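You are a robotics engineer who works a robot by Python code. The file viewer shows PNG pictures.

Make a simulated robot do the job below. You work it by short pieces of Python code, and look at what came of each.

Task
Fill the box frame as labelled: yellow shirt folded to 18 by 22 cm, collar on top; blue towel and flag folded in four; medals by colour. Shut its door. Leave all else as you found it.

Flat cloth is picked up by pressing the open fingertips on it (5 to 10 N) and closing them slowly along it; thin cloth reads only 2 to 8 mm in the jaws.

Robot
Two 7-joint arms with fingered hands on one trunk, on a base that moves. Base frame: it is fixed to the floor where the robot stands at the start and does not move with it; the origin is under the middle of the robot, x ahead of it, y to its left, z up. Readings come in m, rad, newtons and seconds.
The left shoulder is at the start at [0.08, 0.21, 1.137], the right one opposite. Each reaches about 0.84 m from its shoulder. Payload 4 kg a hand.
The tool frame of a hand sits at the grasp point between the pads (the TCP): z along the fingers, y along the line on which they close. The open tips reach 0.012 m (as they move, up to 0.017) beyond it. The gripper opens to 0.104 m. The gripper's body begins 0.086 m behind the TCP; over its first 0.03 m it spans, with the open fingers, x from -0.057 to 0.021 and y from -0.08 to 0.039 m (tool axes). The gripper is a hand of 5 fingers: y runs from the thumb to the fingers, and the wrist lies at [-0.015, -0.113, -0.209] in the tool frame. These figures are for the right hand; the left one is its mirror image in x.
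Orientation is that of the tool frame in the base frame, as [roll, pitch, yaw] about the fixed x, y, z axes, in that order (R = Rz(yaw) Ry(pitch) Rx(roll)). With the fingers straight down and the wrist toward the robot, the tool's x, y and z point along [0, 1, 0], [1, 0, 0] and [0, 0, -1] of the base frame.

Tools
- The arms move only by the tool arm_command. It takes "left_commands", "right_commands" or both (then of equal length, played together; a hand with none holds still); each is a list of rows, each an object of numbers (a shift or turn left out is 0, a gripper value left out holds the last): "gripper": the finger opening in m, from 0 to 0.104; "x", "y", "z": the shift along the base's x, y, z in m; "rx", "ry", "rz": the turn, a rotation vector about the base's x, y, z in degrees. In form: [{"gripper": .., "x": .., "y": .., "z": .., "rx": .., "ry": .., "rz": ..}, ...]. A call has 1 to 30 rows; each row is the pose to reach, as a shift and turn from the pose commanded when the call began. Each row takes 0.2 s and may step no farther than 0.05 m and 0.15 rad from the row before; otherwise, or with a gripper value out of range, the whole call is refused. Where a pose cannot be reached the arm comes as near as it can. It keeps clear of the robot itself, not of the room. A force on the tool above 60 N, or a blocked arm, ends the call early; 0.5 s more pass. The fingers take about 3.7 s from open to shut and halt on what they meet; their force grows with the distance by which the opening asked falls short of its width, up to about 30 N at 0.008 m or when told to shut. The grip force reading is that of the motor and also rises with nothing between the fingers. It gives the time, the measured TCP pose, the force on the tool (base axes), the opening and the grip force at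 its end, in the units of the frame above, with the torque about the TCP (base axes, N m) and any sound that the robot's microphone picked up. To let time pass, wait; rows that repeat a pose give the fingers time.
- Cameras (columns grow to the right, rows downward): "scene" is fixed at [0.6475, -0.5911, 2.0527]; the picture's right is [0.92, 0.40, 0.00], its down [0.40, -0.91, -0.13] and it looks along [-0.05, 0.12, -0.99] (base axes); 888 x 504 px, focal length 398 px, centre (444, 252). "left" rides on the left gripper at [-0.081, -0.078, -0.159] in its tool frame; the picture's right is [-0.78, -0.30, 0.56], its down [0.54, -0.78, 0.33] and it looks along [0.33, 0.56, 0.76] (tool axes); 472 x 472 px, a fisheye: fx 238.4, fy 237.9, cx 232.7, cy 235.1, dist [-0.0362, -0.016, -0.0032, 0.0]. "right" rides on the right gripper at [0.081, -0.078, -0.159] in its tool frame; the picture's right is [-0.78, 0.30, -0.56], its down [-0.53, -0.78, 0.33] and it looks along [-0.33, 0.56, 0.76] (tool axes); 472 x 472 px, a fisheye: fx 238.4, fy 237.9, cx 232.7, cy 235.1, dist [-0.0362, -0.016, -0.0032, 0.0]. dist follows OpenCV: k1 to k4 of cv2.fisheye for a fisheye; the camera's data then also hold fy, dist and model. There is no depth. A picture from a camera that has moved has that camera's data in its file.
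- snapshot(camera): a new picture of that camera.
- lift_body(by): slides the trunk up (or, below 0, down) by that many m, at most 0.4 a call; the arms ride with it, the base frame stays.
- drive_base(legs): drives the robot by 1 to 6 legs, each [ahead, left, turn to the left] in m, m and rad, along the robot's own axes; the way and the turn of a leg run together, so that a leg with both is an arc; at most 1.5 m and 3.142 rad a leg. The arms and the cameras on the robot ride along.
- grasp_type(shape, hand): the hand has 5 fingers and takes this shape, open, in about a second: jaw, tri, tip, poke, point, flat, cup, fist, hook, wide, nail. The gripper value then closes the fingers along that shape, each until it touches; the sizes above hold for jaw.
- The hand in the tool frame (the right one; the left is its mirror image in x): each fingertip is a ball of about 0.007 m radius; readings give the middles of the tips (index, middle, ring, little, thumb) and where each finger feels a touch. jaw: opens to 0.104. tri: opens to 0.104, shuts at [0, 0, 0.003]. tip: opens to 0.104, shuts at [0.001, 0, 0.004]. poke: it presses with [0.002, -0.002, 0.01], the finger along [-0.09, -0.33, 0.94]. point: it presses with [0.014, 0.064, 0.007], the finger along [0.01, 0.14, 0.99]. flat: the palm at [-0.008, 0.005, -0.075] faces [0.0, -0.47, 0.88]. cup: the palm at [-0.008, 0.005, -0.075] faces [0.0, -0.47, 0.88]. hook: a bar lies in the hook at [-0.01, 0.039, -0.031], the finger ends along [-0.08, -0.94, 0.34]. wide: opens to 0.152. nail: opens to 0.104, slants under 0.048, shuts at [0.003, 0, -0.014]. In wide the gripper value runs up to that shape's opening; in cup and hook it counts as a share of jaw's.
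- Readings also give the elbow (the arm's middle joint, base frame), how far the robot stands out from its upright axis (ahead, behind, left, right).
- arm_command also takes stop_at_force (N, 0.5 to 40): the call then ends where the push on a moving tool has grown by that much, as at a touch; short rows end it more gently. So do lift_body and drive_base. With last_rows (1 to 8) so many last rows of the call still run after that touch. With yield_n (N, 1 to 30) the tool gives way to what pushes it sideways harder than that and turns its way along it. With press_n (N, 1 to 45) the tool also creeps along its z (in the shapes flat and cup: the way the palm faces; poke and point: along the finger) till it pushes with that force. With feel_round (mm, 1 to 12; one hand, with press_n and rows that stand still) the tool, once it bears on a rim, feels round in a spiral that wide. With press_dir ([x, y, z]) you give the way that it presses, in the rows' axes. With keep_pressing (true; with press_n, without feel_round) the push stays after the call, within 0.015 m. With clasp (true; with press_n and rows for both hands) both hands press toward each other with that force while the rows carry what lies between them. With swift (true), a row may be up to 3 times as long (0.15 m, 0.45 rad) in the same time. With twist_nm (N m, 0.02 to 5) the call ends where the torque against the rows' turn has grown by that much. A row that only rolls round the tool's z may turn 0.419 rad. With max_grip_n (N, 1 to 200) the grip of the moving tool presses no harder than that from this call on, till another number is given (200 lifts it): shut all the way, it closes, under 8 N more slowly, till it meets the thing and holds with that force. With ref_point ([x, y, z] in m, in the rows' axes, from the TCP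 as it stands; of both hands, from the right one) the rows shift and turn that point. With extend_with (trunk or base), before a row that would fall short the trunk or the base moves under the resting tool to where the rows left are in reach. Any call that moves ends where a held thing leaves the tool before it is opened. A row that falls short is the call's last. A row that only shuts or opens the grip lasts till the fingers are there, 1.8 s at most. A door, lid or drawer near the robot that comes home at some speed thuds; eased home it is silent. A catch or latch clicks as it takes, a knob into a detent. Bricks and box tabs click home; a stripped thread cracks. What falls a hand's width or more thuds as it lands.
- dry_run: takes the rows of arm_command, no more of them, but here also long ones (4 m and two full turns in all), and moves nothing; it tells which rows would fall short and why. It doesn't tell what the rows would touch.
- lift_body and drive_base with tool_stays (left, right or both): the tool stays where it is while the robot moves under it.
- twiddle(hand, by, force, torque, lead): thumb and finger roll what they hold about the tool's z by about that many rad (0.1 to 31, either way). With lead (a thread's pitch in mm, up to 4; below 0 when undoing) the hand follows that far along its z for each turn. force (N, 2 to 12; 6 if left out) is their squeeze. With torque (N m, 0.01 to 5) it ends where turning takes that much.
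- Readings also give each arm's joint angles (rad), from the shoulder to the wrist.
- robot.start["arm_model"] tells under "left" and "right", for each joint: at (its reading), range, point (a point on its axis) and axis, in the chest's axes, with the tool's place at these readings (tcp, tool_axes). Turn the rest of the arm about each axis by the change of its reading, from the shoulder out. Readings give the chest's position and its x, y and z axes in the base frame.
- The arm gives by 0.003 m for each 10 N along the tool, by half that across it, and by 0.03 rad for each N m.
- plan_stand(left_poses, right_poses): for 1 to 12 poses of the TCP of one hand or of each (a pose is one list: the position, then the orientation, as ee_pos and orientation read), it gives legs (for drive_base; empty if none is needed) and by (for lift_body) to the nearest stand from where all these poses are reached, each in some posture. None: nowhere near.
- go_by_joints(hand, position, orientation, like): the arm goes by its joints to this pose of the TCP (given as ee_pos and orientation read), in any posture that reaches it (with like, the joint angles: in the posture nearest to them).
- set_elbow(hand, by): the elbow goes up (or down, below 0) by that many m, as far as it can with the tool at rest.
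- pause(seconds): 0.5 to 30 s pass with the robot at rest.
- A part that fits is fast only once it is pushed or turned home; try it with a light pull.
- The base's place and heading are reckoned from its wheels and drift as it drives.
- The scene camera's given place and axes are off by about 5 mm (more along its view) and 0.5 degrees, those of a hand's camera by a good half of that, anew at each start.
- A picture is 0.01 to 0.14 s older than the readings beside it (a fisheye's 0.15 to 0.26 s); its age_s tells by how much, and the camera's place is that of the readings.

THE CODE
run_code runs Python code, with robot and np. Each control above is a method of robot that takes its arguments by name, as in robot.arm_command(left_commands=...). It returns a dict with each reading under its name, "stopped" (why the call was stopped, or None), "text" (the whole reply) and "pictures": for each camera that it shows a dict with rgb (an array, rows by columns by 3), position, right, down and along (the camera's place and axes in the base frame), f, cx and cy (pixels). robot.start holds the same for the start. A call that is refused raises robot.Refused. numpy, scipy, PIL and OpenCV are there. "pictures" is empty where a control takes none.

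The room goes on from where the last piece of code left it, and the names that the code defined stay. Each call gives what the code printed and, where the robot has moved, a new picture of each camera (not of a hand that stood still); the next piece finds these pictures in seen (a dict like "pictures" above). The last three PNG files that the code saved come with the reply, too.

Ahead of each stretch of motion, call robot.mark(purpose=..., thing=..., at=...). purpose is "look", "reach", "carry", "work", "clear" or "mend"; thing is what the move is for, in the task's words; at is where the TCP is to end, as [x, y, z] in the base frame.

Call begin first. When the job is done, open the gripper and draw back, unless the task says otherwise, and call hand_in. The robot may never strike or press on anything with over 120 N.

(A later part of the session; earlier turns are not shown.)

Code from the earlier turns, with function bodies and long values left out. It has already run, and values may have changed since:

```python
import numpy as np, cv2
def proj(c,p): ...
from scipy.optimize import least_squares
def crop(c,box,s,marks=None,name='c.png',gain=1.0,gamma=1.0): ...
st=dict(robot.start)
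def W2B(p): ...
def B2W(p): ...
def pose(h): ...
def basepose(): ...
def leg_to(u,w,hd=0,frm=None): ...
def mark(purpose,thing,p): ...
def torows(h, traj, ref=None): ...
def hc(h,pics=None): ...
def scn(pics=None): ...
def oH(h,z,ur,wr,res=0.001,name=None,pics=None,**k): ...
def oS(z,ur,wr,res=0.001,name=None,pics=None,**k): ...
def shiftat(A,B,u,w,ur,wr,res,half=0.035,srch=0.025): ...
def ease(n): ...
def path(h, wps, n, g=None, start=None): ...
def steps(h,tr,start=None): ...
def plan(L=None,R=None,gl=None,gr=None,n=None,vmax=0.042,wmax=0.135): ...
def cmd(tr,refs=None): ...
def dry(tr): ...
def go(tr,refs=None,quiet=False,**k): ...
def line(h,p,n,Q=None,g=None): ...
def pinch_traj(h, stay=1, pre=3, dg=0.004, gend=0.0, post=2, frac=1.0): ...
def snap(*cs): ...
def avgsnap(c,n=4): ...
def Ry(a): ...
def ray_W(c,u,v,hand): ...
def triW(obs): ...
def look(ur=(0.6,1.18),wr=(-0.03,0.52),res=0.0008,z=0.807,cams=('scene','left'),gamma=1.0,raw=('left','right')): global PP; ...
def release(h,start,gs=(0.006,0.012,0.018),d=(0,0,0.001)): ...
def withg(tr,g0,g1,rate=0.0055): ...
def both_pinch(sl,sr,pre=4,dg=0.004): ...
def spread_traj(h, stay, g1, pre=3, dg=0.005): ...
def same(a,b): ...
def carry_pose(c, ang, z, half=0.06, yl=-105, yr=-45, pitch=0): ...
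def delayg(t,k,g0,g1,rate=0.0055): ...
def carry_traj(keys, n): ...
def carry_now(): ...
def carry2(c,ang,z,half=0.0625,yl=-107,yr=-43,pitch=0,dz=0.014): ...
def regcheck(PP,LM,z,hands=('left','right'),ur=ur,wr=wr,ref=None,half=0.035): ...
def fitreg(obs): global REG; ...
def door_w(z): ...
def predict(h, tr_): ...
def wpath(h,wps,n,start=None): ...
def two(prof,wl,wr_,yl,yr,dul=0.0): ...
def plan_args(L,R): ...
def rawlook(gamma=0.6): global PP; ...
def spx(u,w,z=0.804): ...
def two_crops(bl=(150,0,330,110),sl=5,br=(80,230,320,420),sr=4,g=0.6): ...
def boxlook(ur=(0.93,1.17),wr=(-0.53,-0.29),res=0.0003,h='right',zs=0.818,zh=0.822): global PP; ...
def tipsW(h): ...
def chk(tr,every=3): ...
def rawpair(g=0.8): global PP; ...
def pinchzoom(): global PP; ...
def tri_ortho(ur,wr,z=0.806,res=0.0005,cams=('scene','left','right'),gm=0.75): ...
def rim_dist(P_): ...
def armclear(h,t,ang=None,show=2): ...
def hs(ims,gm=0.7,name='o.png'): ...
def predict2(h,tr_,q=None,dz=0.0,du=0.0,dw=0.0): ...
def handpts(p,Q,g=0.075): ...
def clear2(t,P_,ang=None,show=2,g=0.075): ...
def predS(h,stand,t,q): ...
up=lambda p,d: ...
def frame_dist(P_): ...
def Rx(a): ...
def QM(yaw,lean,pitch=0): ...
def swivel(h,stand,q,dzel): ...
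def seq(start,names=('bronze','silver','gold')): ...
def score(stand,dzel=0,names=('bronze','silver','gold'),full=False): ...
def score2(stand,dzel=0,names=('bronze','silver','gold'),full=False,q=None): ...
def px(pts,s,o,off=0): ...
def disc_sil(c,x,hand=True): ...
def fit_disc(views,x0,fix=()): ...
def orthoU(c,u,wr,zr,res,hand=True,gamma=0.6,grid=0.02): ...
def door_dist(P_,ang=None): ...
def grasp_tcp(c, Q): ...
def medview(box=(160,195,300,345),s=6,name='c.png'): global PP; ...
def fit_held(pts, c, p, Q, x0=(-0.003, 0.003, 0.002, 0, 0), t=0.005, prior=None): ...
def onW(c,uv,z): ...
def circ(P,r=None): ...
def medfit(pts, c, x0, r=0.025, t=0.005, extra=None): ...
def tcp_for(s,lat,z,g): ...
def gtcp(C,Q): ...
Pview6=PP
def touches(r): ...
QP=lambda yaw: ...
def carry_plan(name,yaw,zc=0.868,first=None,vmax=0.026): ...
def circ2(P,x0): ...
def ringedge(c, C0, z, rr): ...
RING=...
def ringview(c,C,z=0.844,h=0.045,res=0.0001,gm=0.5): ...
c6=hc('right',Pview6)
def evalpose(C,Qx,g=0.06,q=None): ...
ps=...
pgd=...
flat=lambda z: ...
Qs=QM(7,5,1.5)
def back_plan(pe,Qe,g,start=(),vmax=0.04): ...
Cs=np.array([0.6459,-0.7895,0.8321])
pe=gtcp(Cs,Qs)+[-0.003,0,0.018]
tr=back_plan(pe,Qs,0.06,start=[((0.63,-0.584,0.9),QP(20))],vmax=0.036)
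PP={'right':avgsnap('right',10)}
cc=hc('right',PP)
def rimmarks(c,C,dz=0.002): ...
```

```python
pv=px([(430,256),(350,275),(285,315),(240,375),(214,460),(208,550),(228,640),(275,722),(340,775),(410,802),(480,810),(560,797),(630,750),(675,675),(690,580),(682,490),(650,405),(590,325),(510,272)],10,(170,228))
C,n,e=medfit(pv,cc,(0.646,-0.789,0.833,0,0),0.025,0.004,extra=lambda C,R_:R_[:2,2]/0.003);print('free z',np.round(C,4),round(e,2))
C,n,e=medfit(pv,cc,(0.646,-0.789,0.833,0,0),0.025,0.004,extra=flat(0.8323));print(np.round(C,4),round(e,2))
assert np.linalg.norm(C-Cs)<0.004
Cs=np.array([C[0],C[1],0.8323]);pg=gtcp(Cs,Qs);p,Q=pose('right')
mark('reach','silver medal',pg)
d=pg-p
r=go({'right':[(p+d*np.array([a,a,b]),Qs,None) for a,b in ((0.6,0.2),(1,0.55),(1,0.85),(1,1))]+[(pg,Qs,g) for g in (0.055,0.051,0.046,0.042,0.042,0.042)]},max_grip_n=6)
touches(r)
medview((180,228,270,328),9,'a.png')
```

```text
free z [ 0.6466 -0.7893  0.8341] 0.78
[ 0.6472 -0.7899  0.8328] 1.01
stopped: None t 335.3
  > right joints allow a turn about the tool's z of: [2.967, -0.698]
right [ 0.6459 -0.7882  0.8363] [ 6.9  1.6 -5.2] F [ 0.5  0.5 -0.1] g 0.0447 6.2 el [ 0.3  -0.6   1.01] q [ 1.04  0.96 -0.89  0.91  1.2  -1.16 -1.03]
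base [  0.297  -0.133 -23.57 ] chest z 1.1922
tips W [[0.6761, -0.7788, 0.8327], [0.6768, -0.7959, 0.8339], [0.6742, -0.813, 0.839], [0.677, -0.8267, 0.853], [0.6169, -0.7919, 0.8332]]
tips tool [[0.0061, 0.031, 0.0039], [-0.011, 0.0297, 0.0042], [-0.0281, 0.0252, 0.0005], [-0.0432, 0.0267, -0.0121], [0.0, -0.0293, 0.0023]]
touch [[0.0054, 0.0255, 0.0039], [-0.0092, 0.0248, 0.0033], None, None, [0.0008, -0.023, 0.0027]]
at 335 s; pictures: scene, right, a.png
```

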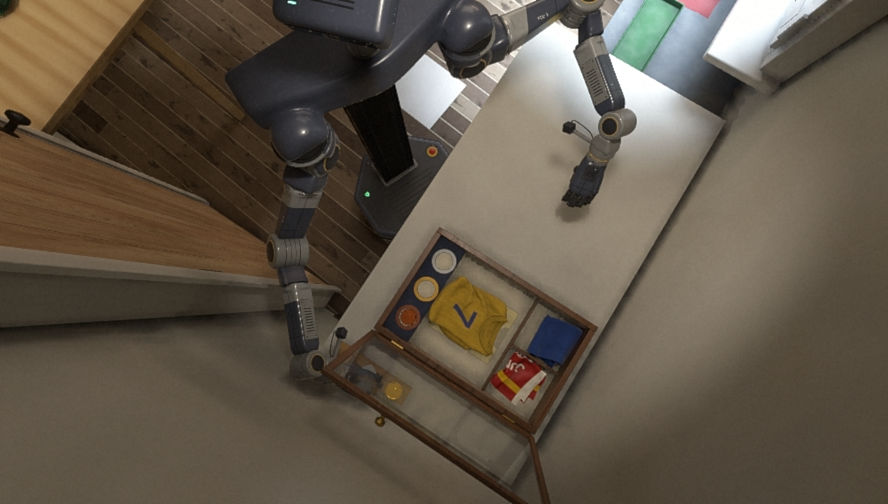

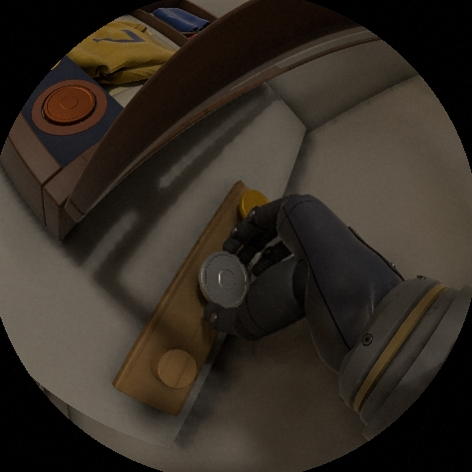

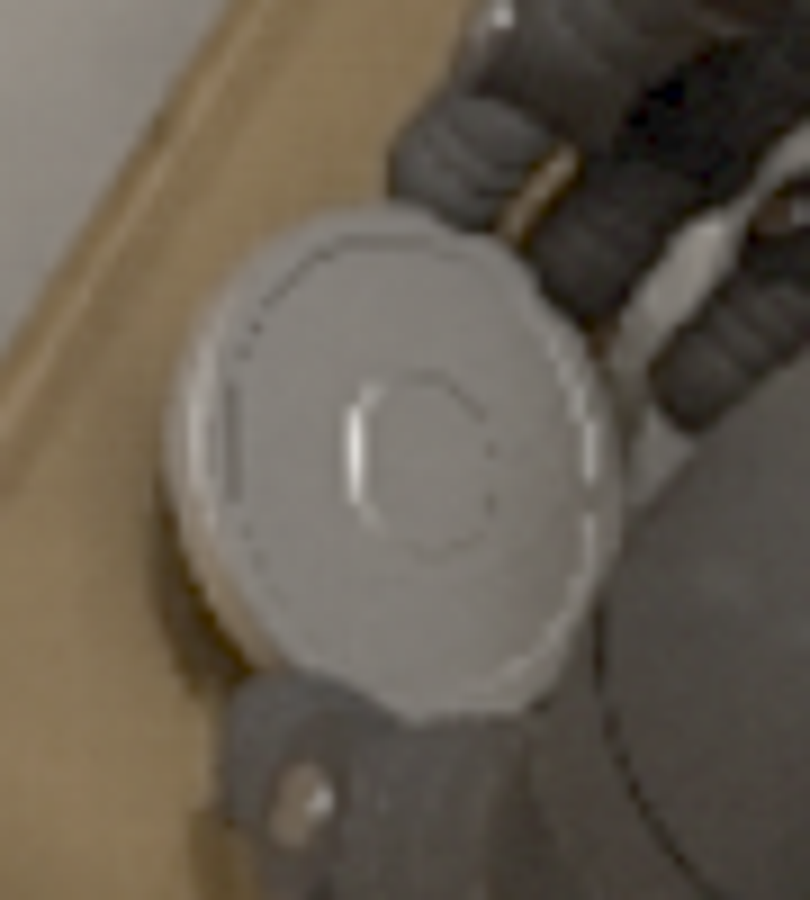

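```python
def held_centre(r):
    T_=np.array(r['right_touch'][0:2]+[r['right_touch'][4]])
    s=least_squares(lambda x:np.r_[np.hypot(*(T_[:,:2]-x).T)-0.0247,(x[0]+0.0012)*0.15],[0,0.001]);return np.r_[s.x,0.5*T_[2,2]+0.25*(T_[0,2]+T_[1,2])]
MH=held_centre(r);print(MH)
def carry2seat(name,yaw,lean,MH,zc=0.8535,vmax=0.033):
    Qy=lambda y_:QM(y_,lean,1.5);Qe=Qy(yaw);pe=np.r_[RING[name][:2],zc]-Qe@MH;p,Q=pose('right')
    wps=[(p+[-0.003,0,0.016],Q),((0.575,-0.783,0.872),Qy(7)),((0.528,-0.745,0.882),Qy(6)),((0.514,-0.675,0.893),Qy(6)),((0.528,-0.61,0.899),Qy(9)),
         (pe+[-0.07,-0.062,0.043],Qy(yaw-7)),(pe+[-0.022,-0.017,0.037],Qy(yaw-1)),(pe+[-0.001,-0.001,0.018],Qe),(pe+[0,0,0.008],Qe)]
    t=plan(R=wps,vmax=vmax)['right']+[(pe+[0,0,0.003],Qe,None),(pe,Qe,None)]
    return {'right':t},pe,Qe
tr,pe,Qe=carry2seat('silver',22,5,MH)
rows=clear2(tr['right'],predict2('right',tr['right']),g=0.048,show=2);print(len(rows),np.min([x[:3] for x in rows],0))
print('rim',min(min(rim_dist(x)-r_ for x,r_ in handpts(p_,Q_,0.048)) for p_,Q_,_ in tr['right'][:-7]))
print(np.round([t[0] for t in tr['right'][:4]],4),np.round([t[0] for t in tr['right'][-9:]],4))
print(robot.dry_run(**cmd(tr))['text'].split('\n')[0])
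```

```text
[-0.0008  0.0016  0.0032]
door 0.022 wall 0.014 frame 0.086 [ 0.64 -0.79  0.85] el [ 0.3  -0.6   1.02] [ 1.04  0.98 -0.88  0.92  1.2  -1.18 -1.01] 0.0001
door 0.043 wall 0.014 frame 0.079 [ 0.62 -0.79  0.86] el [ 0.29 -0.6   1.01] [ 1.11  0.97 -0.89  1.    1.2  -1.24 -1.  ] 0.0000
door 0.053 wall 0.018 frame 0.067 [ 0.58 -0.78  0.87] el [ 0.26 -0.59  1.  ] [ 1.25  0.93 -0.89  1.14  1.2  -1.32 -1.01] 0.0000
door 0.044 wall 0.048 frame 0.059 [ 0.53 -0.75  0.88] el [ 0.22 -0.56  0.98] [ 1.41  0.83 -0.92  1.36  1.17 -1.41 -0.96] 0.0000
door 0.021 wall 0.099 frame 0.078 [ 0.52 -0.7   0.89] el [ 0.21 -0.53  0.96] [ 1.54  0.72 -0.97  1.62  1.11 -1.49 -0.87] 0.0000
door 0.017 wall 0.157 frame 0.118 [ 0.52 -0.64  0.9 ] el [ 0.21 -0.49  0.94] [ 1.61  0.61 -1.04  1.84  1.05 -1.56 -0.77] 0.0000
door 0.055 wall 0.212 frame 0.164 [ 0.54 -0.58  0.9 ] el [ 0.21 -0.47  0.93] [ 1.61  0.5  -1.13  2.    0.95 -1.59 -0.69] 0.0000
door 0.111 wall 0.268 frame 0.210 [ 0.55 -0.52  0.9 ] el [ 0.23 -0.45  0.91] [ 1.59  0.39 -1.25  2.13  0.82 -1.61 -0.59] 0.0000
door 0.163 wall 0.316 frame 0.236 [ 0.58 -0.47  0.9 ] el [ 0.24 -0.44  0.91] [ 1.49  0.33 -1.35  2.2   0.68 -1.6  -0.48] 0.0000
door 0.202 wall 0.340 frame 0.216 [ 0.6  -0.43  0.9 ] el [ 0.26 -0.46  0.91] [ 1.27  0.37 -1.35  2.18  0.61 -1.55 -0.34] 0.0000
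door 0.224 wall 0.314 frame 0.192 [ 0.64 -0.4   0.89] el [ 0.29 -0.48  0.92] [ 1.04  0.45 -1.29  2.09  0.61 -1.48 -0.24] 0.0000
door 0.233 wall 0.312 frame 0.193 [ 0.66 -0.39  0.88] el [ 0.3  -0.48  0.92] [ 0.95  0.46 -1.3   2.01  0.57 -1.4  -0.22] 0.0000
door 0.231 wall 0.324 frame 0.203 [ 0.66 -0.39  0.86] el [ 0.29 -0.47  0.92] [ 0.99  0.41 -1.34  1.98  0.54 -1.36 -0.26] 0.0001
door 0.231 wall 0.326 frame 0.205 [ 0.66 -0.39  0.86] el [ 0.29 -0.47  0.92] [ 1.    0.4  -1.35  1.98  0.53 -1.35 -0.27] 0.0000
26 [0.0168 0.0135 0.0595]
rim 0.022049516226946737
[[ 0.644  -0.7882  0.8494]
 [ 0.638  -0.7881  0.8569]
 [ 0.6227 -0.7873  0.8627]
 [ 0.5999 -0.7857  0.8674]] [[ 0.5887 -0.4486  0.8995]
 [ 0.604  -0.4305  0.8987]
 [ 0.6214 -0.4154  0.8966]
 [ 0.6364 -0.4034  0.8938]
 [ 0.6497 -0.3931  0.8867]
 [ 0.6579 -0.387   0.876 ]
 [ 0.6593 -0.3856  0.8645]
 [ 0.6593 -0.3856  0.8595]
 [ 0.6593 -0.3856  0.8565]]
every row is in reach
at 335 s; pictures: scene
```

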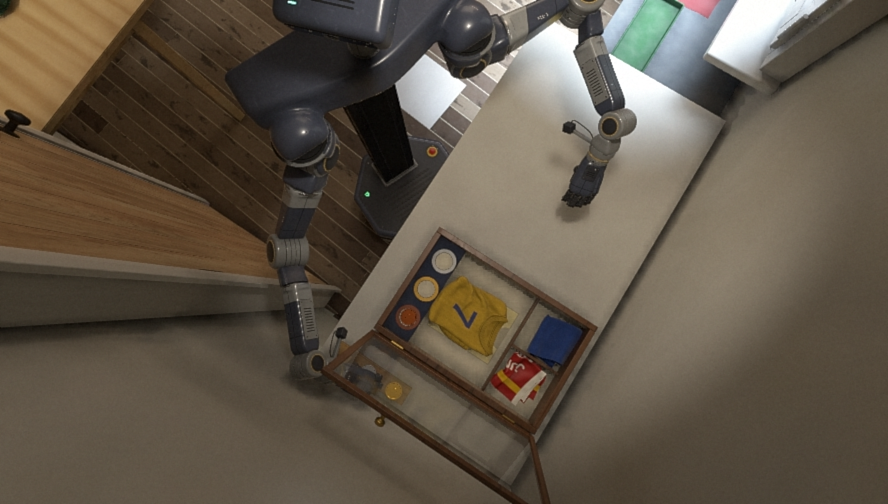

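```python
p,Q=pose('right')
tr['right']=[(p+[0,0,0.004],Q,None)]+tr['right']
mark('carry','silver medal',pe)
r=go(tr);touches(r)
PP={'right':avgsnap('right',10)};cc=hc('right',PP)
a_=np.arange(0,6.28,0.2)
mk=np.vstack([proj(cc,W2B(RING['silver']+np.c_[k*np.cos(a_),k*np.sin(a_),0*a_])) for k in (0.0265,0.0369)])
crop(PP['right'],(172,228,282,338),8,mk,'a.png',gamma=0.55,gain=1.0)
p,Q=pose('right');print('medal',np.round(p+Q@held_centre(r),4),RING['silver'])
```

```text
stopped: None t 341.6
  > right joints allow a turn about the tool's z of: [1.571, -3.491]
right [ 0.6595 -0.3851  0.8564] [21.9  1.8 -4.9] F [ 1.3 -1.1  1.5] g 0.0442 6.1 el [ 0.29 -0.47  0.92] q [ 1.02  0.41 -1.38  1.98  0.53 -1.34 -0.26]
base [  0.297  -0.133 -23.57 ] chest z 1.1923
tips W [[0.6862, -0.3681, 0.853], [0.6914, -0.3845, 0.8541], [0.6933, -0.4017, 0.8591], [0.6995, -0.4143, 0.873], [0.6325, -0.3962, 0.8532]]
tips tool [[0.0061, 0.031, 0.0039], [-0.011, 0.0297, 0.0042], [-0.0281, 0.0252, 0.0005], [-0.0432, 0.0267, -0.0121], [0.0, -0.0293, 0.0023]]
touch [[0.006, 0.0261, 0.0038], [-0.009, 0.0255, 0.0037], None, None, [0.0007, -0.024, 0.0038]]
medal [ 0.6615 -0.3852  0.8527] [ 0.6613 -0.386   0.844 ]
at 342 s; pictures: scene, right, a.png
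```

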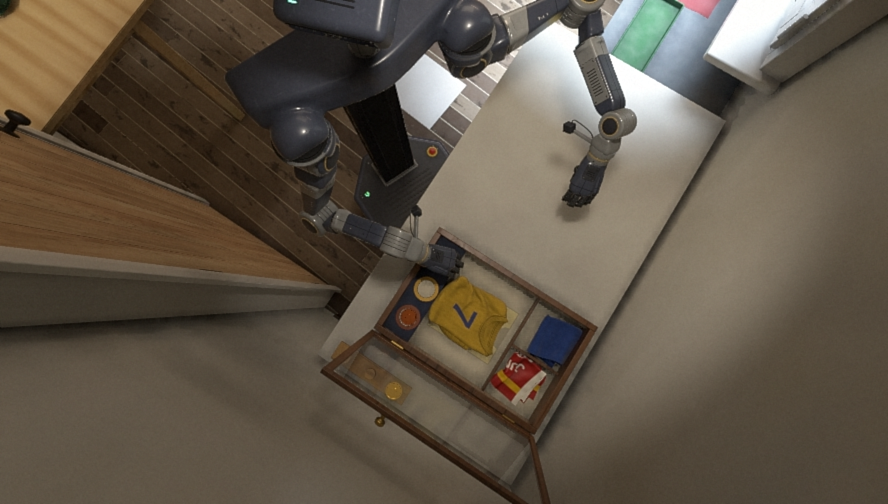

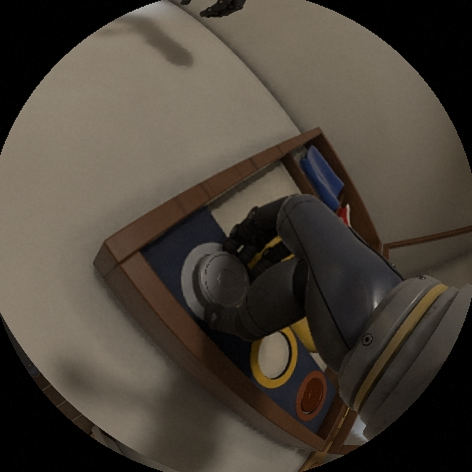

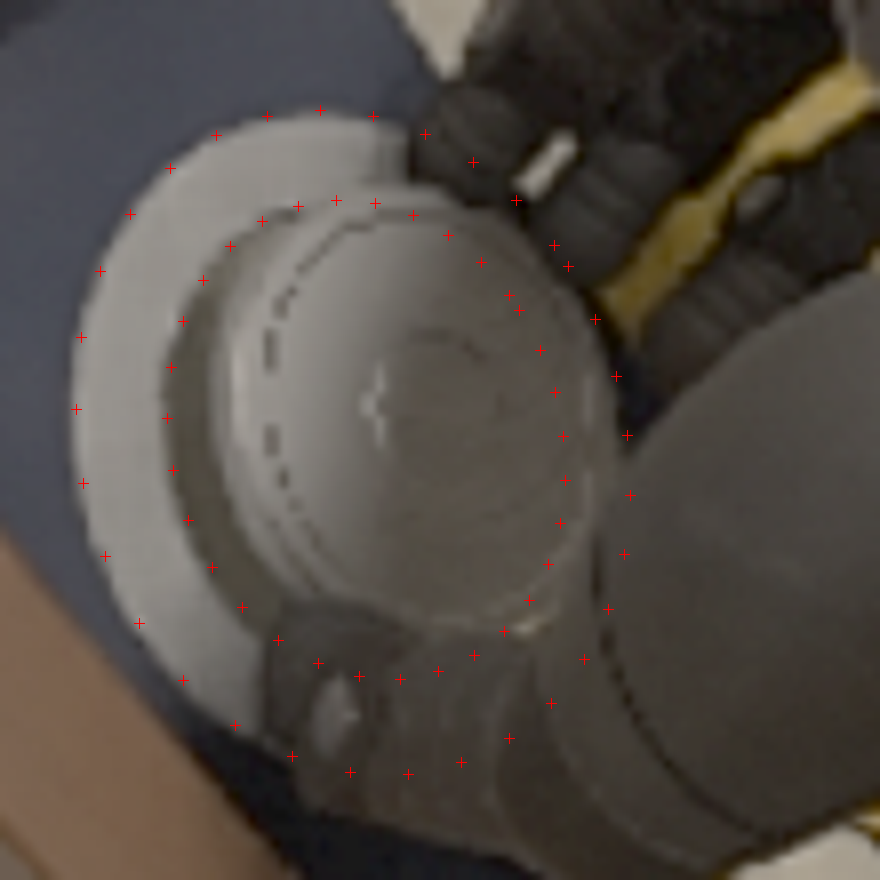

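```python
p0_=p+[-0.0004,-0.0002,-0.0005]
mark('clear','silver medal',p0_+[-0.002,-0.003,0.034])
r=go({'right':[(p0_,Qe,0.049),(p0_,Qe,0.054),(p0_,Qe,0.054),(p0_+[0.001,0,0.006],Qe,0.054),(p0_+[0.001,0,0.019],Qe,0.054),(p0_+[-0.002,-0.003,0.034],Qe,0.054)]})
PP={'right':avgsnap('right',12)};ringview(hc('right',PP),RING['silver']).save('a.png')
```

```text
stopped: None t 343.7
  > right joints allow a turn about the tool's z of: [1.396, -3.491]
right [ 0.6565 -0.389   0.8903] [21.9  1.3 -5. ] F [ 1.6  0.8 -1.5] g 0.0533 0.1 el [ 0.31 -0.5   0.93] q [ 0.92  0.51 -1.27  2.04  0.6  -1.44 -0.17]
base [  0.297  -0.133 -23.57 ] chest z 1.1922
at 344 s; pictures: scene, right, a.png
```

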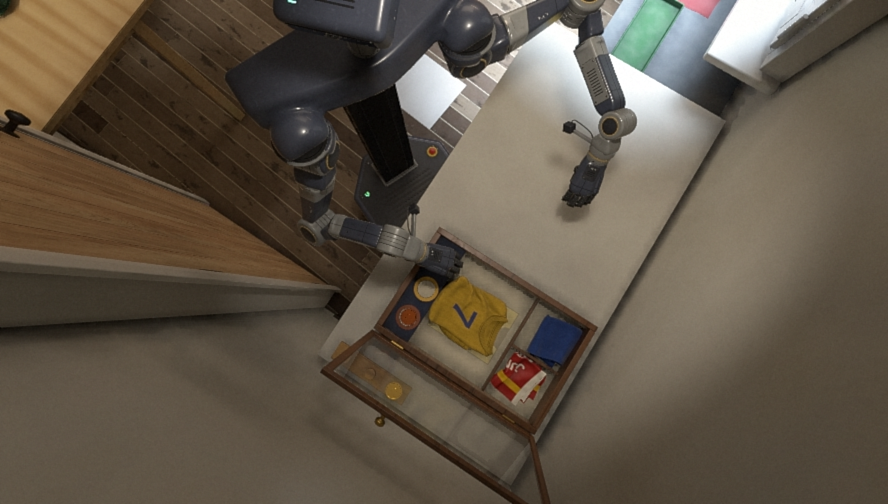

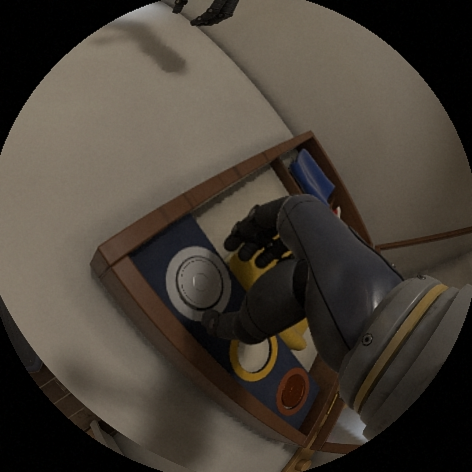

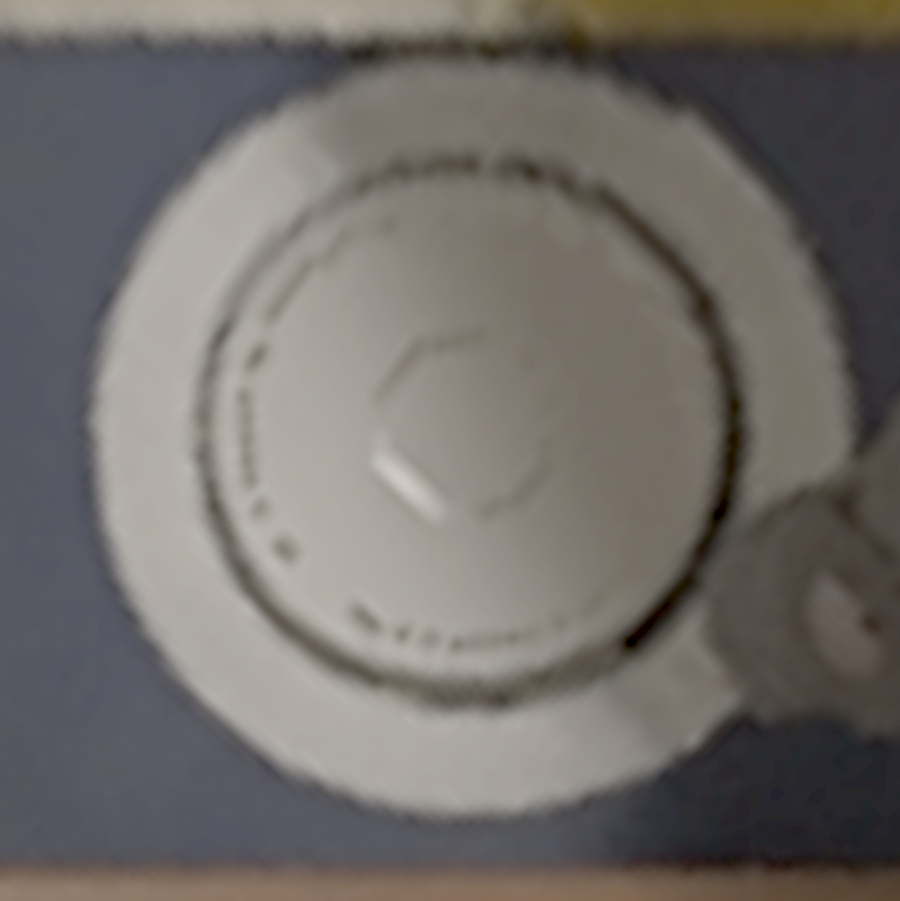

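```python
PP={'right':avgsnap('right',12),'scene':avgsnap('scene',12)};cc=hc('right',PP)
e=ringedge(cc,RING['silver'],0.844,(0.033,0.043));print(circ2([onW(cc,q,0.844) for q in e[:26]],RING['silver']),PP['right']['age_s'])
p,Q=pose('right');print(B2W(PP['right']['position']),p+Q@np.array([0.081,-0.078,-0.159]))
im=oS(0.831,(0.48,0.82),(-0.86,-0.72),0.0004,None,PP)
print(type(im))
(im[0] if isinstance(im,tuple) else im).save('a.png')
ringview(cc,RING['silver'],res=0.00015).save('b.png')
```

```text
(array([ 0.6638, -0.3901,  0.0394]), 0.0007) 0.229
[ 0.5452 -0.3326  1.0397] [ 0.5458 -0.3317  1.0399]
<class 'tuple'>
at 344 s; pictures: a.png, b.png
```

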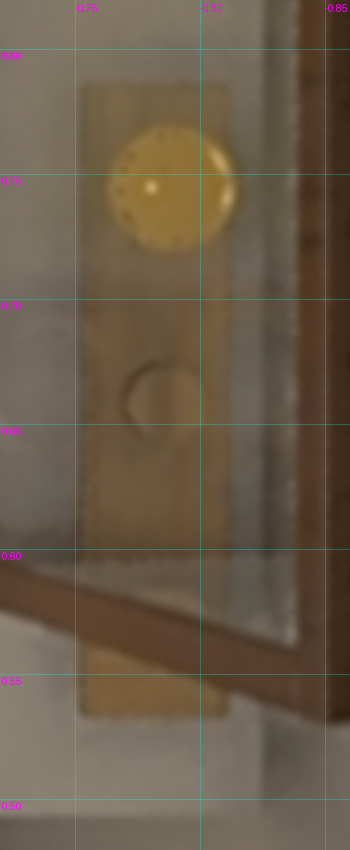

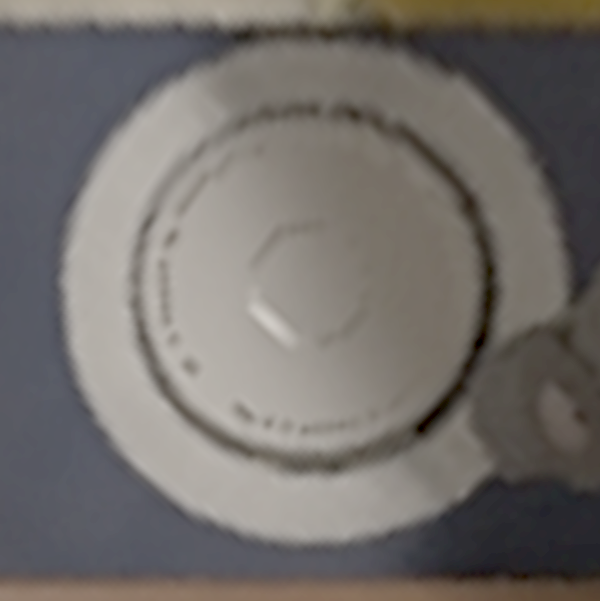

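```python
Qpost=QM(11,8,1.5);Cp=np.array([0.655,-0.7878,0.8245]);pp=gtcp(Cp,Qpost)
def back_plan2(pe,Qe,g,start,vmax=0.04,tail=(0.012,0.005,0.001,0)):
    wps=list(start)+[((0.526,-0.605,0.9),QM(9,4,1.5)),((0.508,-0.675,0.893),QM(6,4,1.5)),((0.525,-0.75,0.882),QM(7,5,1.5))]
    if pe[0]>0.6: wps+=[((0.575,-0.783,0.872),Qe),(pe+[-0.012,0,0.03],Qe)]
    else: wps+=[(pe+[-0.005,0.006,0.036],Qe)]
    wps+=[(pe+[0,0,0.022],Qe)]
    t=plan(R=wps,gr=g,vmax=vmax)['right']+[(pe+[0,0,z],Qe,g) for z in tail]
    return {'right':t}
tr=back_plan2(pp,Qpost,0.05,[((0.635,-0.412,0.899),QM(21,5,1.5)),((0.58,-0.48,0.902),QM(16,4,1.5))])
rows=clear2(tr['right'],predict2('right',tr['right']),g=0.052,show=3);cl_=np.min([x[:3] for x in rows],0);print(len(rows),cl_)
print('rim',min(min(rim_dist(x)-r_ for x,r_ in handpts(p_,Q_,0.052)) for p_,Q_,_ in tr['right']))
txt=robot.dry_run(**cmd(tr))['text'].split('\n')[0];print(txt)
if cl_.min()>0.012 and 'every row' in txt:
    mark('reach','medal stand',pp)
    r=go(tr)
    PP={'right':avgsnap('right',10)};cc=hc('right',PP)
    crop(PP['right'],(160,170,300,340),6,proj(cc,W2B(np.array([0.655,-0.7878,0.8302])+np.c_[0.016*np.cos(a_),0.016*np.sin(a_),0*a_])),'a.png',gamma=0.55)
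```

```text
door 0.228 wall 0.302 frame 0.183 [ 0.65 -0.4   0.9 ] el [ 0.3  -0.49  0.93] [ 0.98  0.5  -1.27  2.06  0.63 -1.46 -0.21] 0.0000
door 0.181 wall 0.325 frame 0.203 [ 0.6  -0.45  0.9 ] el [ 0.26 -0.47  0.92] [ 1.3   0.43 -1.29  2.14  0.72 -1.55 -0.39] 0.0000
door 0.099 wall 0.250 frame 0.195 [ 0.55 -0.53  0.9 ] el [ 0.22 -0.46  0.92] [ 1.57  0.45 -1.2   2.09  0.9  -1.61 -0.6 ] 0.0000
door 0.020 wall 0.155 frame 0.114 [ 0.51 -0.64  0.9 ] el [ 0.2  -0.49  0.94] [ 1.62  0.61 -1.04  1.83  1.06 -1.57 -0.78] 0.0000
door 0.040 wall 0.053 frame 0.058 [ 0.52 -0.75  0.88] el [ 0.22 -0.55  0.98] [ 1.45  0.82 -0.93  1.4   1.18 -1.44 -0.97] 0.0000
door 0.051 wall 0.018 frame 0.076 [ 0.6  -0.78  0.87] el [ 0.27 -0.59  1.01] [ 1.19  0.95 -0.91  1.08  1.21 -1.28 -1.08] 0.0000
door 0.019 wall 0.017 frame 0.088 [ 0.65 -0.79  0.85] el [ 0.31 -0.6   1.02] [ 1.02  0.99 -0.9   0.9   1.22 -1.17 -1.09] 0.0000
door 0.019 wall 0.017 frame 0.093 [ 0.65 -0.79  0.83] el [ 0.31 -0.59  1.01] [ 1.01  0.97 -0.9   0.86  1.22 -1.13 -1.13] 0.0000
door 0.019 wall 0.017 frame 0.093 [ 0.65 -0.79  0.83] el [ 0.31 -0.59  1.01] [ 1.01  0.97 -0.9   0.86  1.22 -1.13 -1.13] 0.0000
23 [0.0187 0.0171 0.0579]
rim 0.017528694232293425
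every row is in reach
stopped: None t 349.2
  > right joints allow a turn about the tool's z of: [2.967, -0.698]
right [ 0.655  -0.7859  0.8274] [11.2  1.5 -7.9] F [-0.2 -1.1  0.3] g 0.0502 0.1 el [ 0.31 -0.59  1.01] q [ 1.01  0.96 -0.89  0.88  1.21 -1.14 -1.12]
base [  0.297  -0.133 -23.57 ] chest z 1.1923
at 349 s; pictures: scene, right, a.png
```

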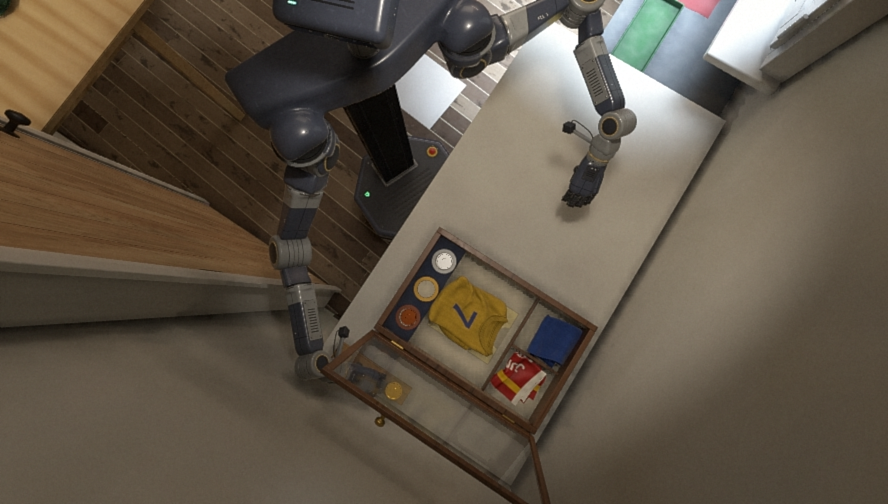

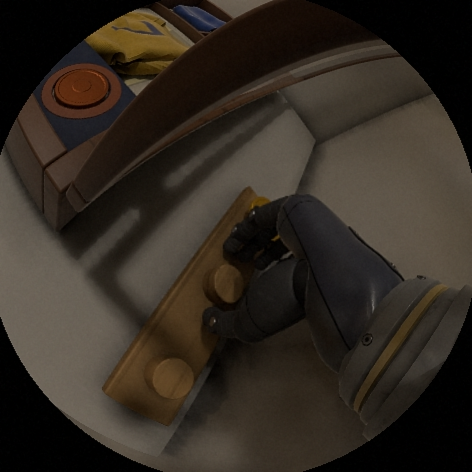

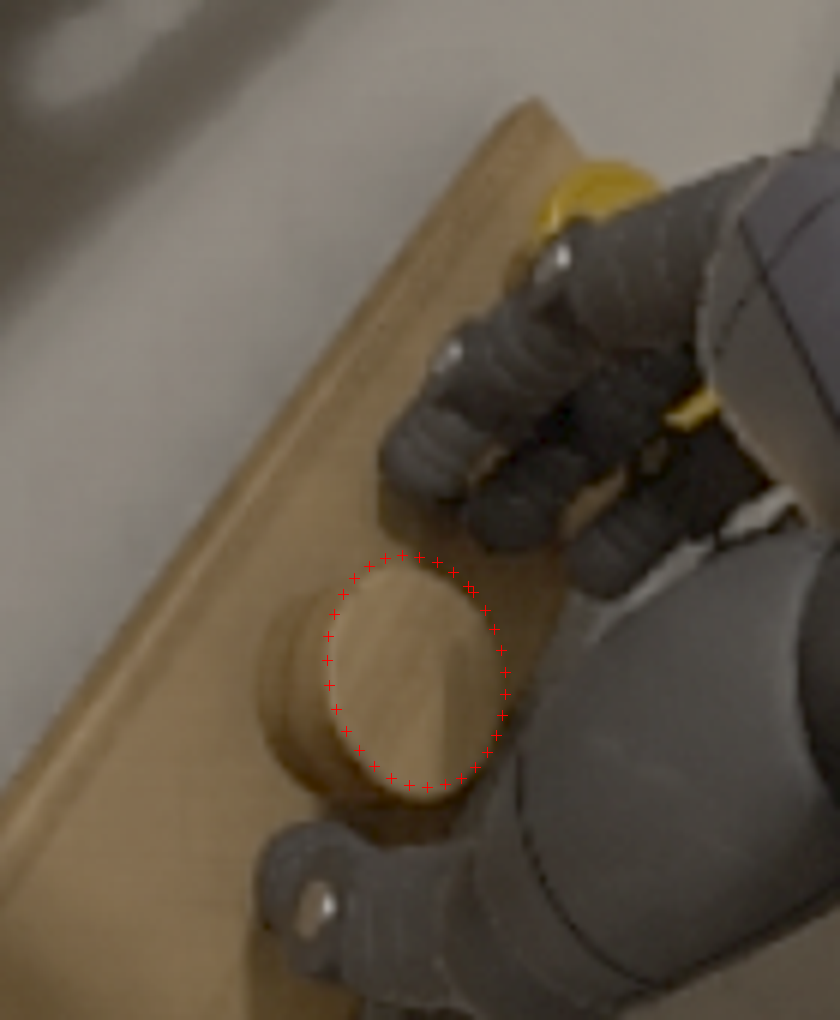

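```python
pp=pp+[-0.0017,-0.0005,0]
mark('reach','medal stand',pp)
r=go({'right':[(pp,Qpost,g) for g in (0.044,0.038,0.032,0.027,0.024,0.024)]},max_grip_n=6,quiet=True);touches(r);print(st['right_grip_width'],st['right_gripper_force'])
if r.get('right_touch') and r['right_touch'][4] is not None:
    n=12;s=(1-np.cos(np.pi*np.arange(1,n+1)/n))/2
    mark('work','medal stand',pp+[-0.097,0,0])
    r=go({'right':[(pp+[-0.097*a,0,0],Qpost,None) for a in s]});touches(r)
PP={'right':avgsnap('right',10),'scene':avgsnap('scene',10)};cc=hc('right',PP)
crop(PP['right'],(160,170,300,340),6,None,'a.png',gamma=0.55)
oS(0.831,(0.40,0.80),(-0.86,-0.72),0.0005,None,PP)[0].save('b.png')
```

```text
tips W [[0.6727, -0.7772, 0.8237], [0.6773, -0.7937, 0.8266], [0.675, -0.811, 0.8317], [0.6798, -0.8229, 0.8463], [0.6333, -0.7918, 0.8243]]
tips tool [[0.0062, 0.0211, 0.0037], [-0.0111, 0.0225, 0.0033], [-0.0282, 0.017, 0.0003], [-0.0427, 0.0198, -0.0123], [-0.0007, -0.0203, 0.003]]
touch [[0.0035, 0.0157, 0.0036], None, None, None, [0.0005, -0.0141, 0.003]]
0.0281 3.4
stopped: None t 354.7
  > right joints allow a turn about the tool's z of: [4.014, -1.396]
right [ 0.5556 -0.7866  0.8282] [10.7  1.6 -8.3] F [ 2.4 -1.1 -1.7] g 0.0263 6.1 el [ 0.24 -0.57  0.98] q [ 1.31  0.84 -0.92  1.13  1.19 -1.28 -1.19]
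base [  0.297  -0.133 -23.57 ] chest z 1.1918
tips W [[0.5754, -0.7771, 0.8242], [0.5795, -0.7936, 0.8266], [0.5774, -0.8109, 0.8325], [0.5806, -0.823, 0.8466], [0.5371, -0.7901, 0.8241]]
tips tool [[0.0062, 0.0211, 0.0037], [-0.0109, 0.0221, 0.0038], [-0.0282, 0.017, 0.0003], [-0.0426, 0.0183, -0.0119], [0.0005, -0.019, 0.0035]]
touch [[0.0038, 0.0153, 0.003], [-0.0088, 0.0165, 0.0024], None, None, [-0.0001, -0.0143, 0.0037]]
at 355 s; pictures: scene, right, a.png, b.png
```

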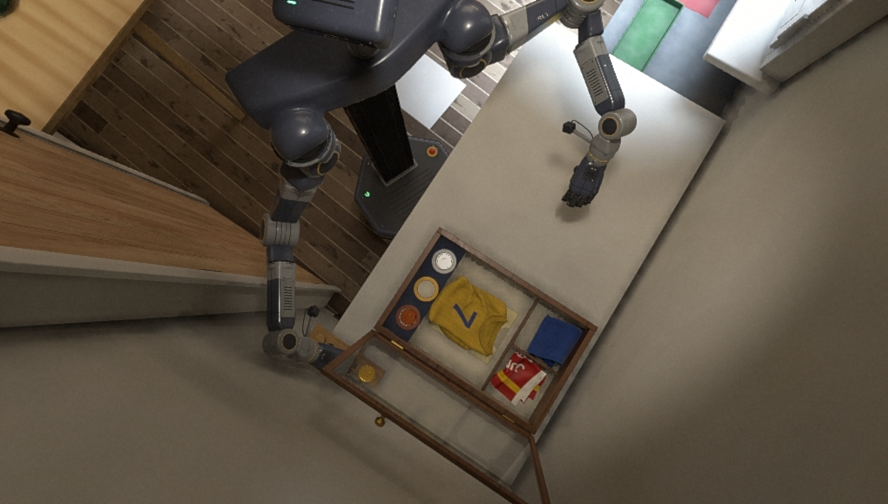

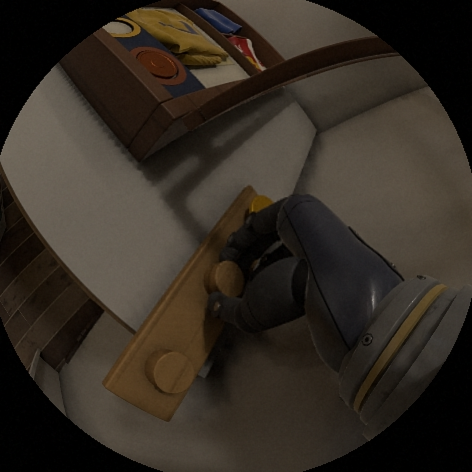

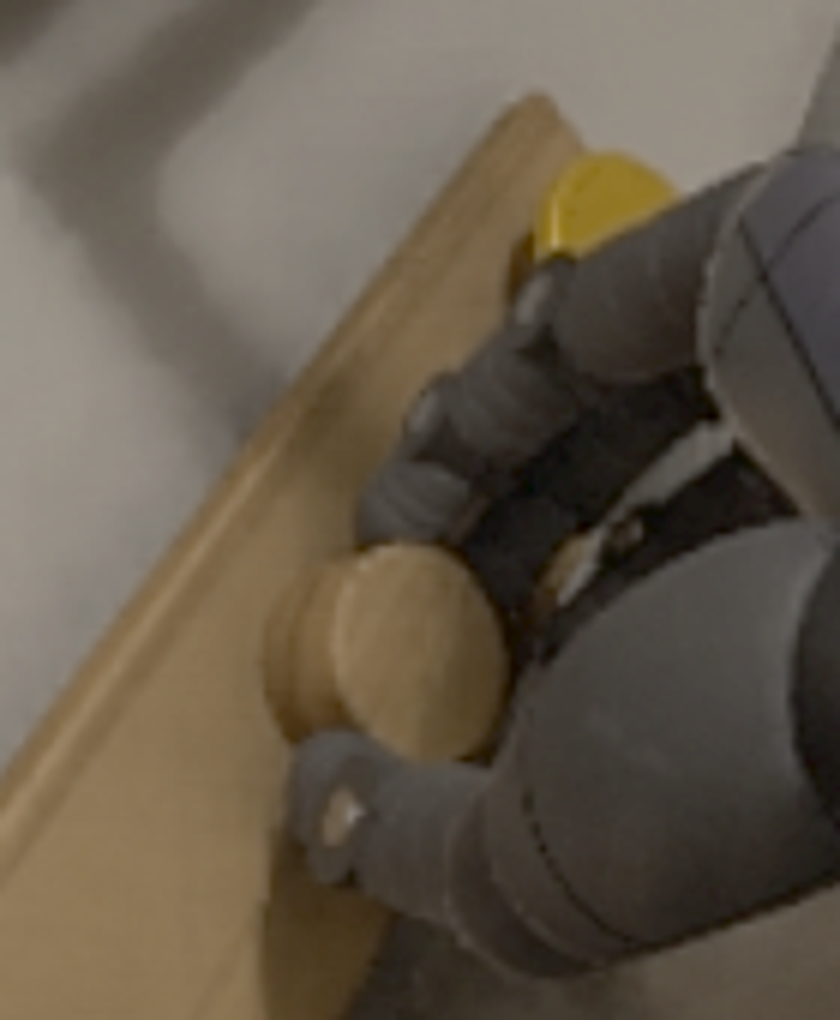

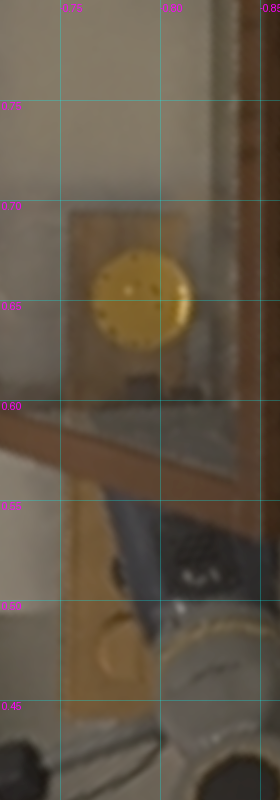

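```python
p,Q=pose('right');Cg=np.array([0.6452,-0.7915,0.8323]);Qg=QM(7,5,1.5)
pe=gtcp(Cg,Qg)+[-0.002,0,0.016]
t=[(p,Q,0.030),(p,Q,0.0355)]+withg(plan(R=[(p+[0.001,0,0.018],Q),(p+[0.02,-0.001,0.032],QM(10,7,1.5)),(pe+[-0.025,0,0.007],Qg),(pe,Qg)],n=8)['right'],0.0355,0.06)+[(pe,Qg,0.06)]
rows=clear2(t,predict2('right',t),g=0.06,show=0);print(np.min([x[:3] for x in rows],0),np.round([x[0] for x in t],3).tolist())
mark('reach','gold medal',gtcp(Cg,Qg))
r=go({'right':t})
PP={'right':avgsnap('right',10)};cc=hc('right',PP)
crop(PP['right'],(170,228,260,328),10,rimmarks(cc,Cg),'a.png',gamma=0.55,gain=1.0)
```

```text
[0.0239 0.0107 0.0624] [[0.556, -0.787, 0.828], [0.556, -0.787, 0.828], [0.556, -0.787, 0.838], [0.557, -0.787, 0.849], [0.571, -0.787, 0.859], [0.588, -0.788, 0.86], [0.606, -0.79, 0.859], [0.622, -0.79, 0.858], [0.635, -0.79, 0.855], [0.643, -0.79, 0.852], [0.643, -0.79, 0.852]]
stopped: None t 357.5
  > right joints allow a turn about the tool's z of: [2.967, -0.698]
right [ 0.6429 -0.79    0.8517] [ 7.1  1.2 -5. ] F [ 0.  -1.4  0.3] g 0.0595 0.0 el [ 0.3  -0.6   1.02] q [ 1.04  0.99 -0.88  0.93  1.2  -1.2  -1.01]
base [  0.297  -0.133 -23.57 ] chest z 1.1924
at 358 s; pictures: scene, right, a.png
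```

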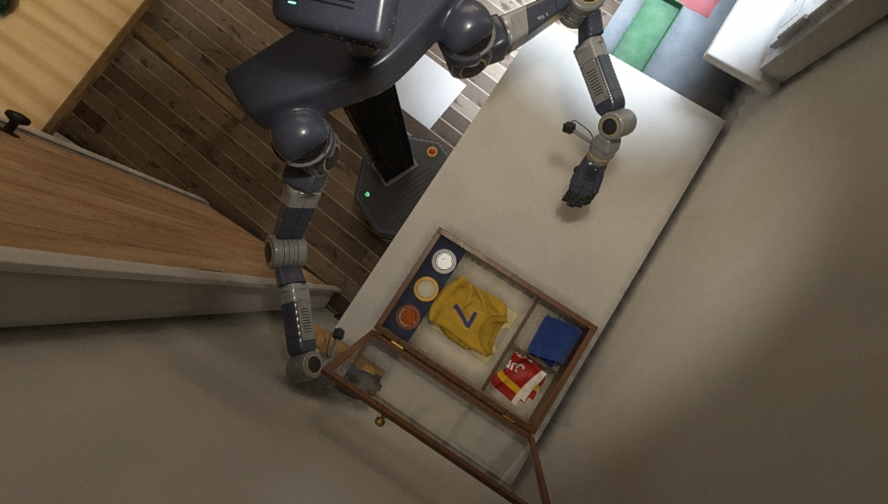

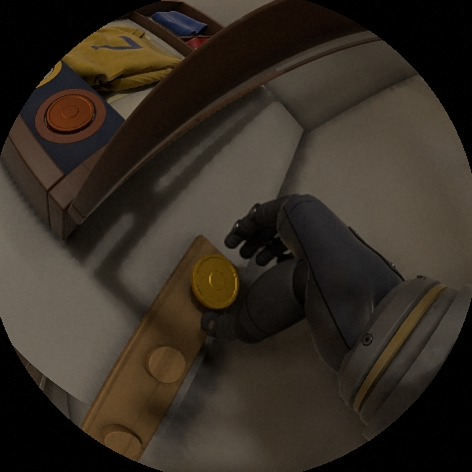

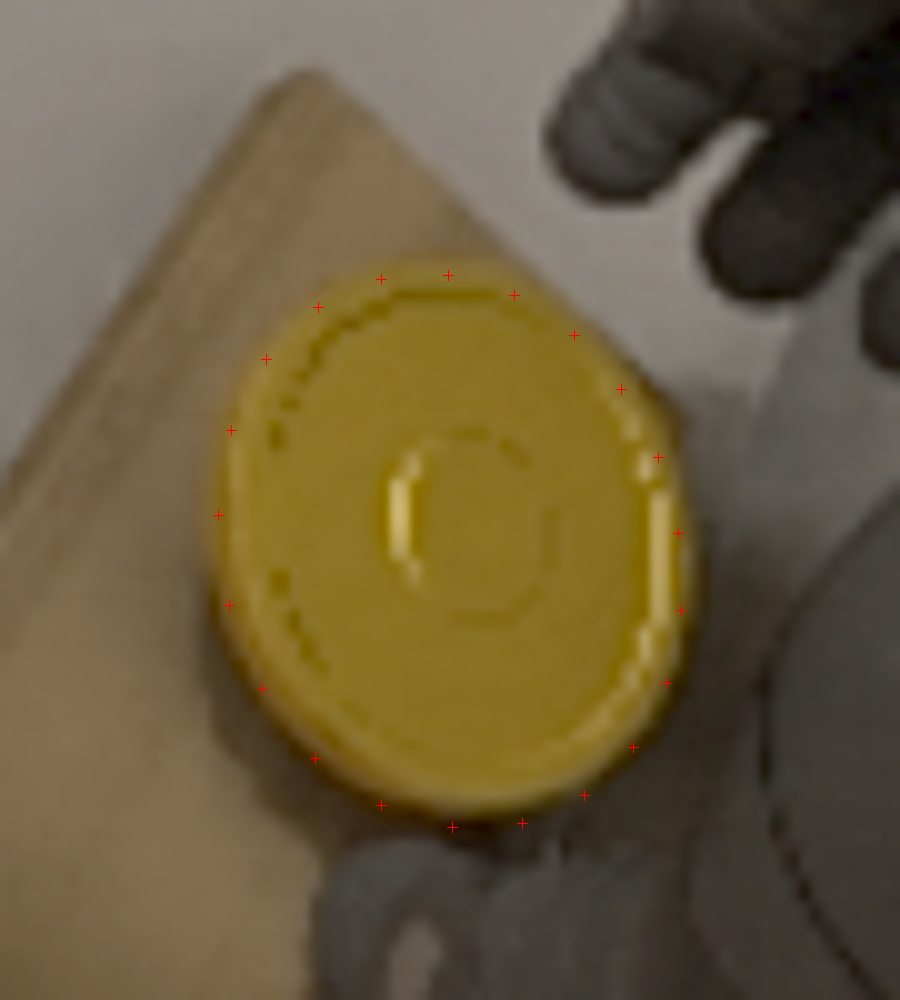

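```python
pv=px([(430,256),(350,275),(285,315),(240,375),(214,460),(208,550),(228,645),(272,725),(340,782),(410,810),(480,818),(560,803),(632,755),(680,678),(696,580),(686,490),(652,405),(592,325),(510,272)],10,(170,228))
C,n,e=medfit(pv,cc,(0.646,-0.789,0.833,0,0),0.025,0.004,extra=lambda C,R_:R_[:2,2]/0.003);print('free z',np.round(C,4),round(e,2))
C,n,e=medfit(pv,cc,(0.646,-0.789,0.833,0,0),0.025,0.004,extra=flat(0.8323));print(np.round(C,4),round(e,2))
assert np.linalg.norm(C-Cg)<0.004
Cg=np.array([C[0],C[1],0.8324]);pg=gtcp(Cg,Qg);p,Q=pose('right')
mark('reach','gold medal',pg)
d=pg-p
r=go({'right':[(p+d*np.array([a,a,b]),Qg,None) for a,b in ((0.6,0.2),(1,0.55),(1,0.85),(1,1))]+[(pg,Qg,g) for g in (0.055,0.051,0.046,0.042,0.042,0.042)]},max_grip_n=6)
touches(r)
medview((180,228,270,328),9,'a.png')
```

```text
free z [ 0.6456 -0.7905  0.835 ] 0.72
[ 0.6466 -0.7914  0.8331] 1.24
stopped: None t 360.5
  > right joints allow a turn about the tool's z of: [2.967, -0.698]
right [ 0.6453 -0.7902  0.8358] [ 7.1  1.7 -4.8] F [ 0.6 -1.7 -0.2] g 0.0437 6.5 el [ 0.31 -0.6   1.01] q [ 1.03  0.97 -0.87  0.89  1.2  -1.17 -1.04]
base [  0.297  -0.133 -23.57 ] chest z 1.1924
tips W [[0.6743, -0.781, 0.8326], [0.6765, -0.7977, 0.8335], [0.6733, -0.8148, 0.8387], [0.6755, -0.8273, 0.8519], [0.6163, -0.7943, 0.8322]]
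tips tool [[0.0059, 0.0298, 0.0036], [-0.011, 0.0299, 0.0041], [-0.0279, 0.0248, 0.0002], [-0.0417, 0.0258, -0.0119], [-0.0002, -0.0294, 0.0028]]
touch [[0.0068, 0.0256, 0.0047], [-0.0089, 0.0231, 0.0035], None, None, [-0.001, -0.0225, 0.0032]]
at 361 s; pictures: scene, right, a.png
```

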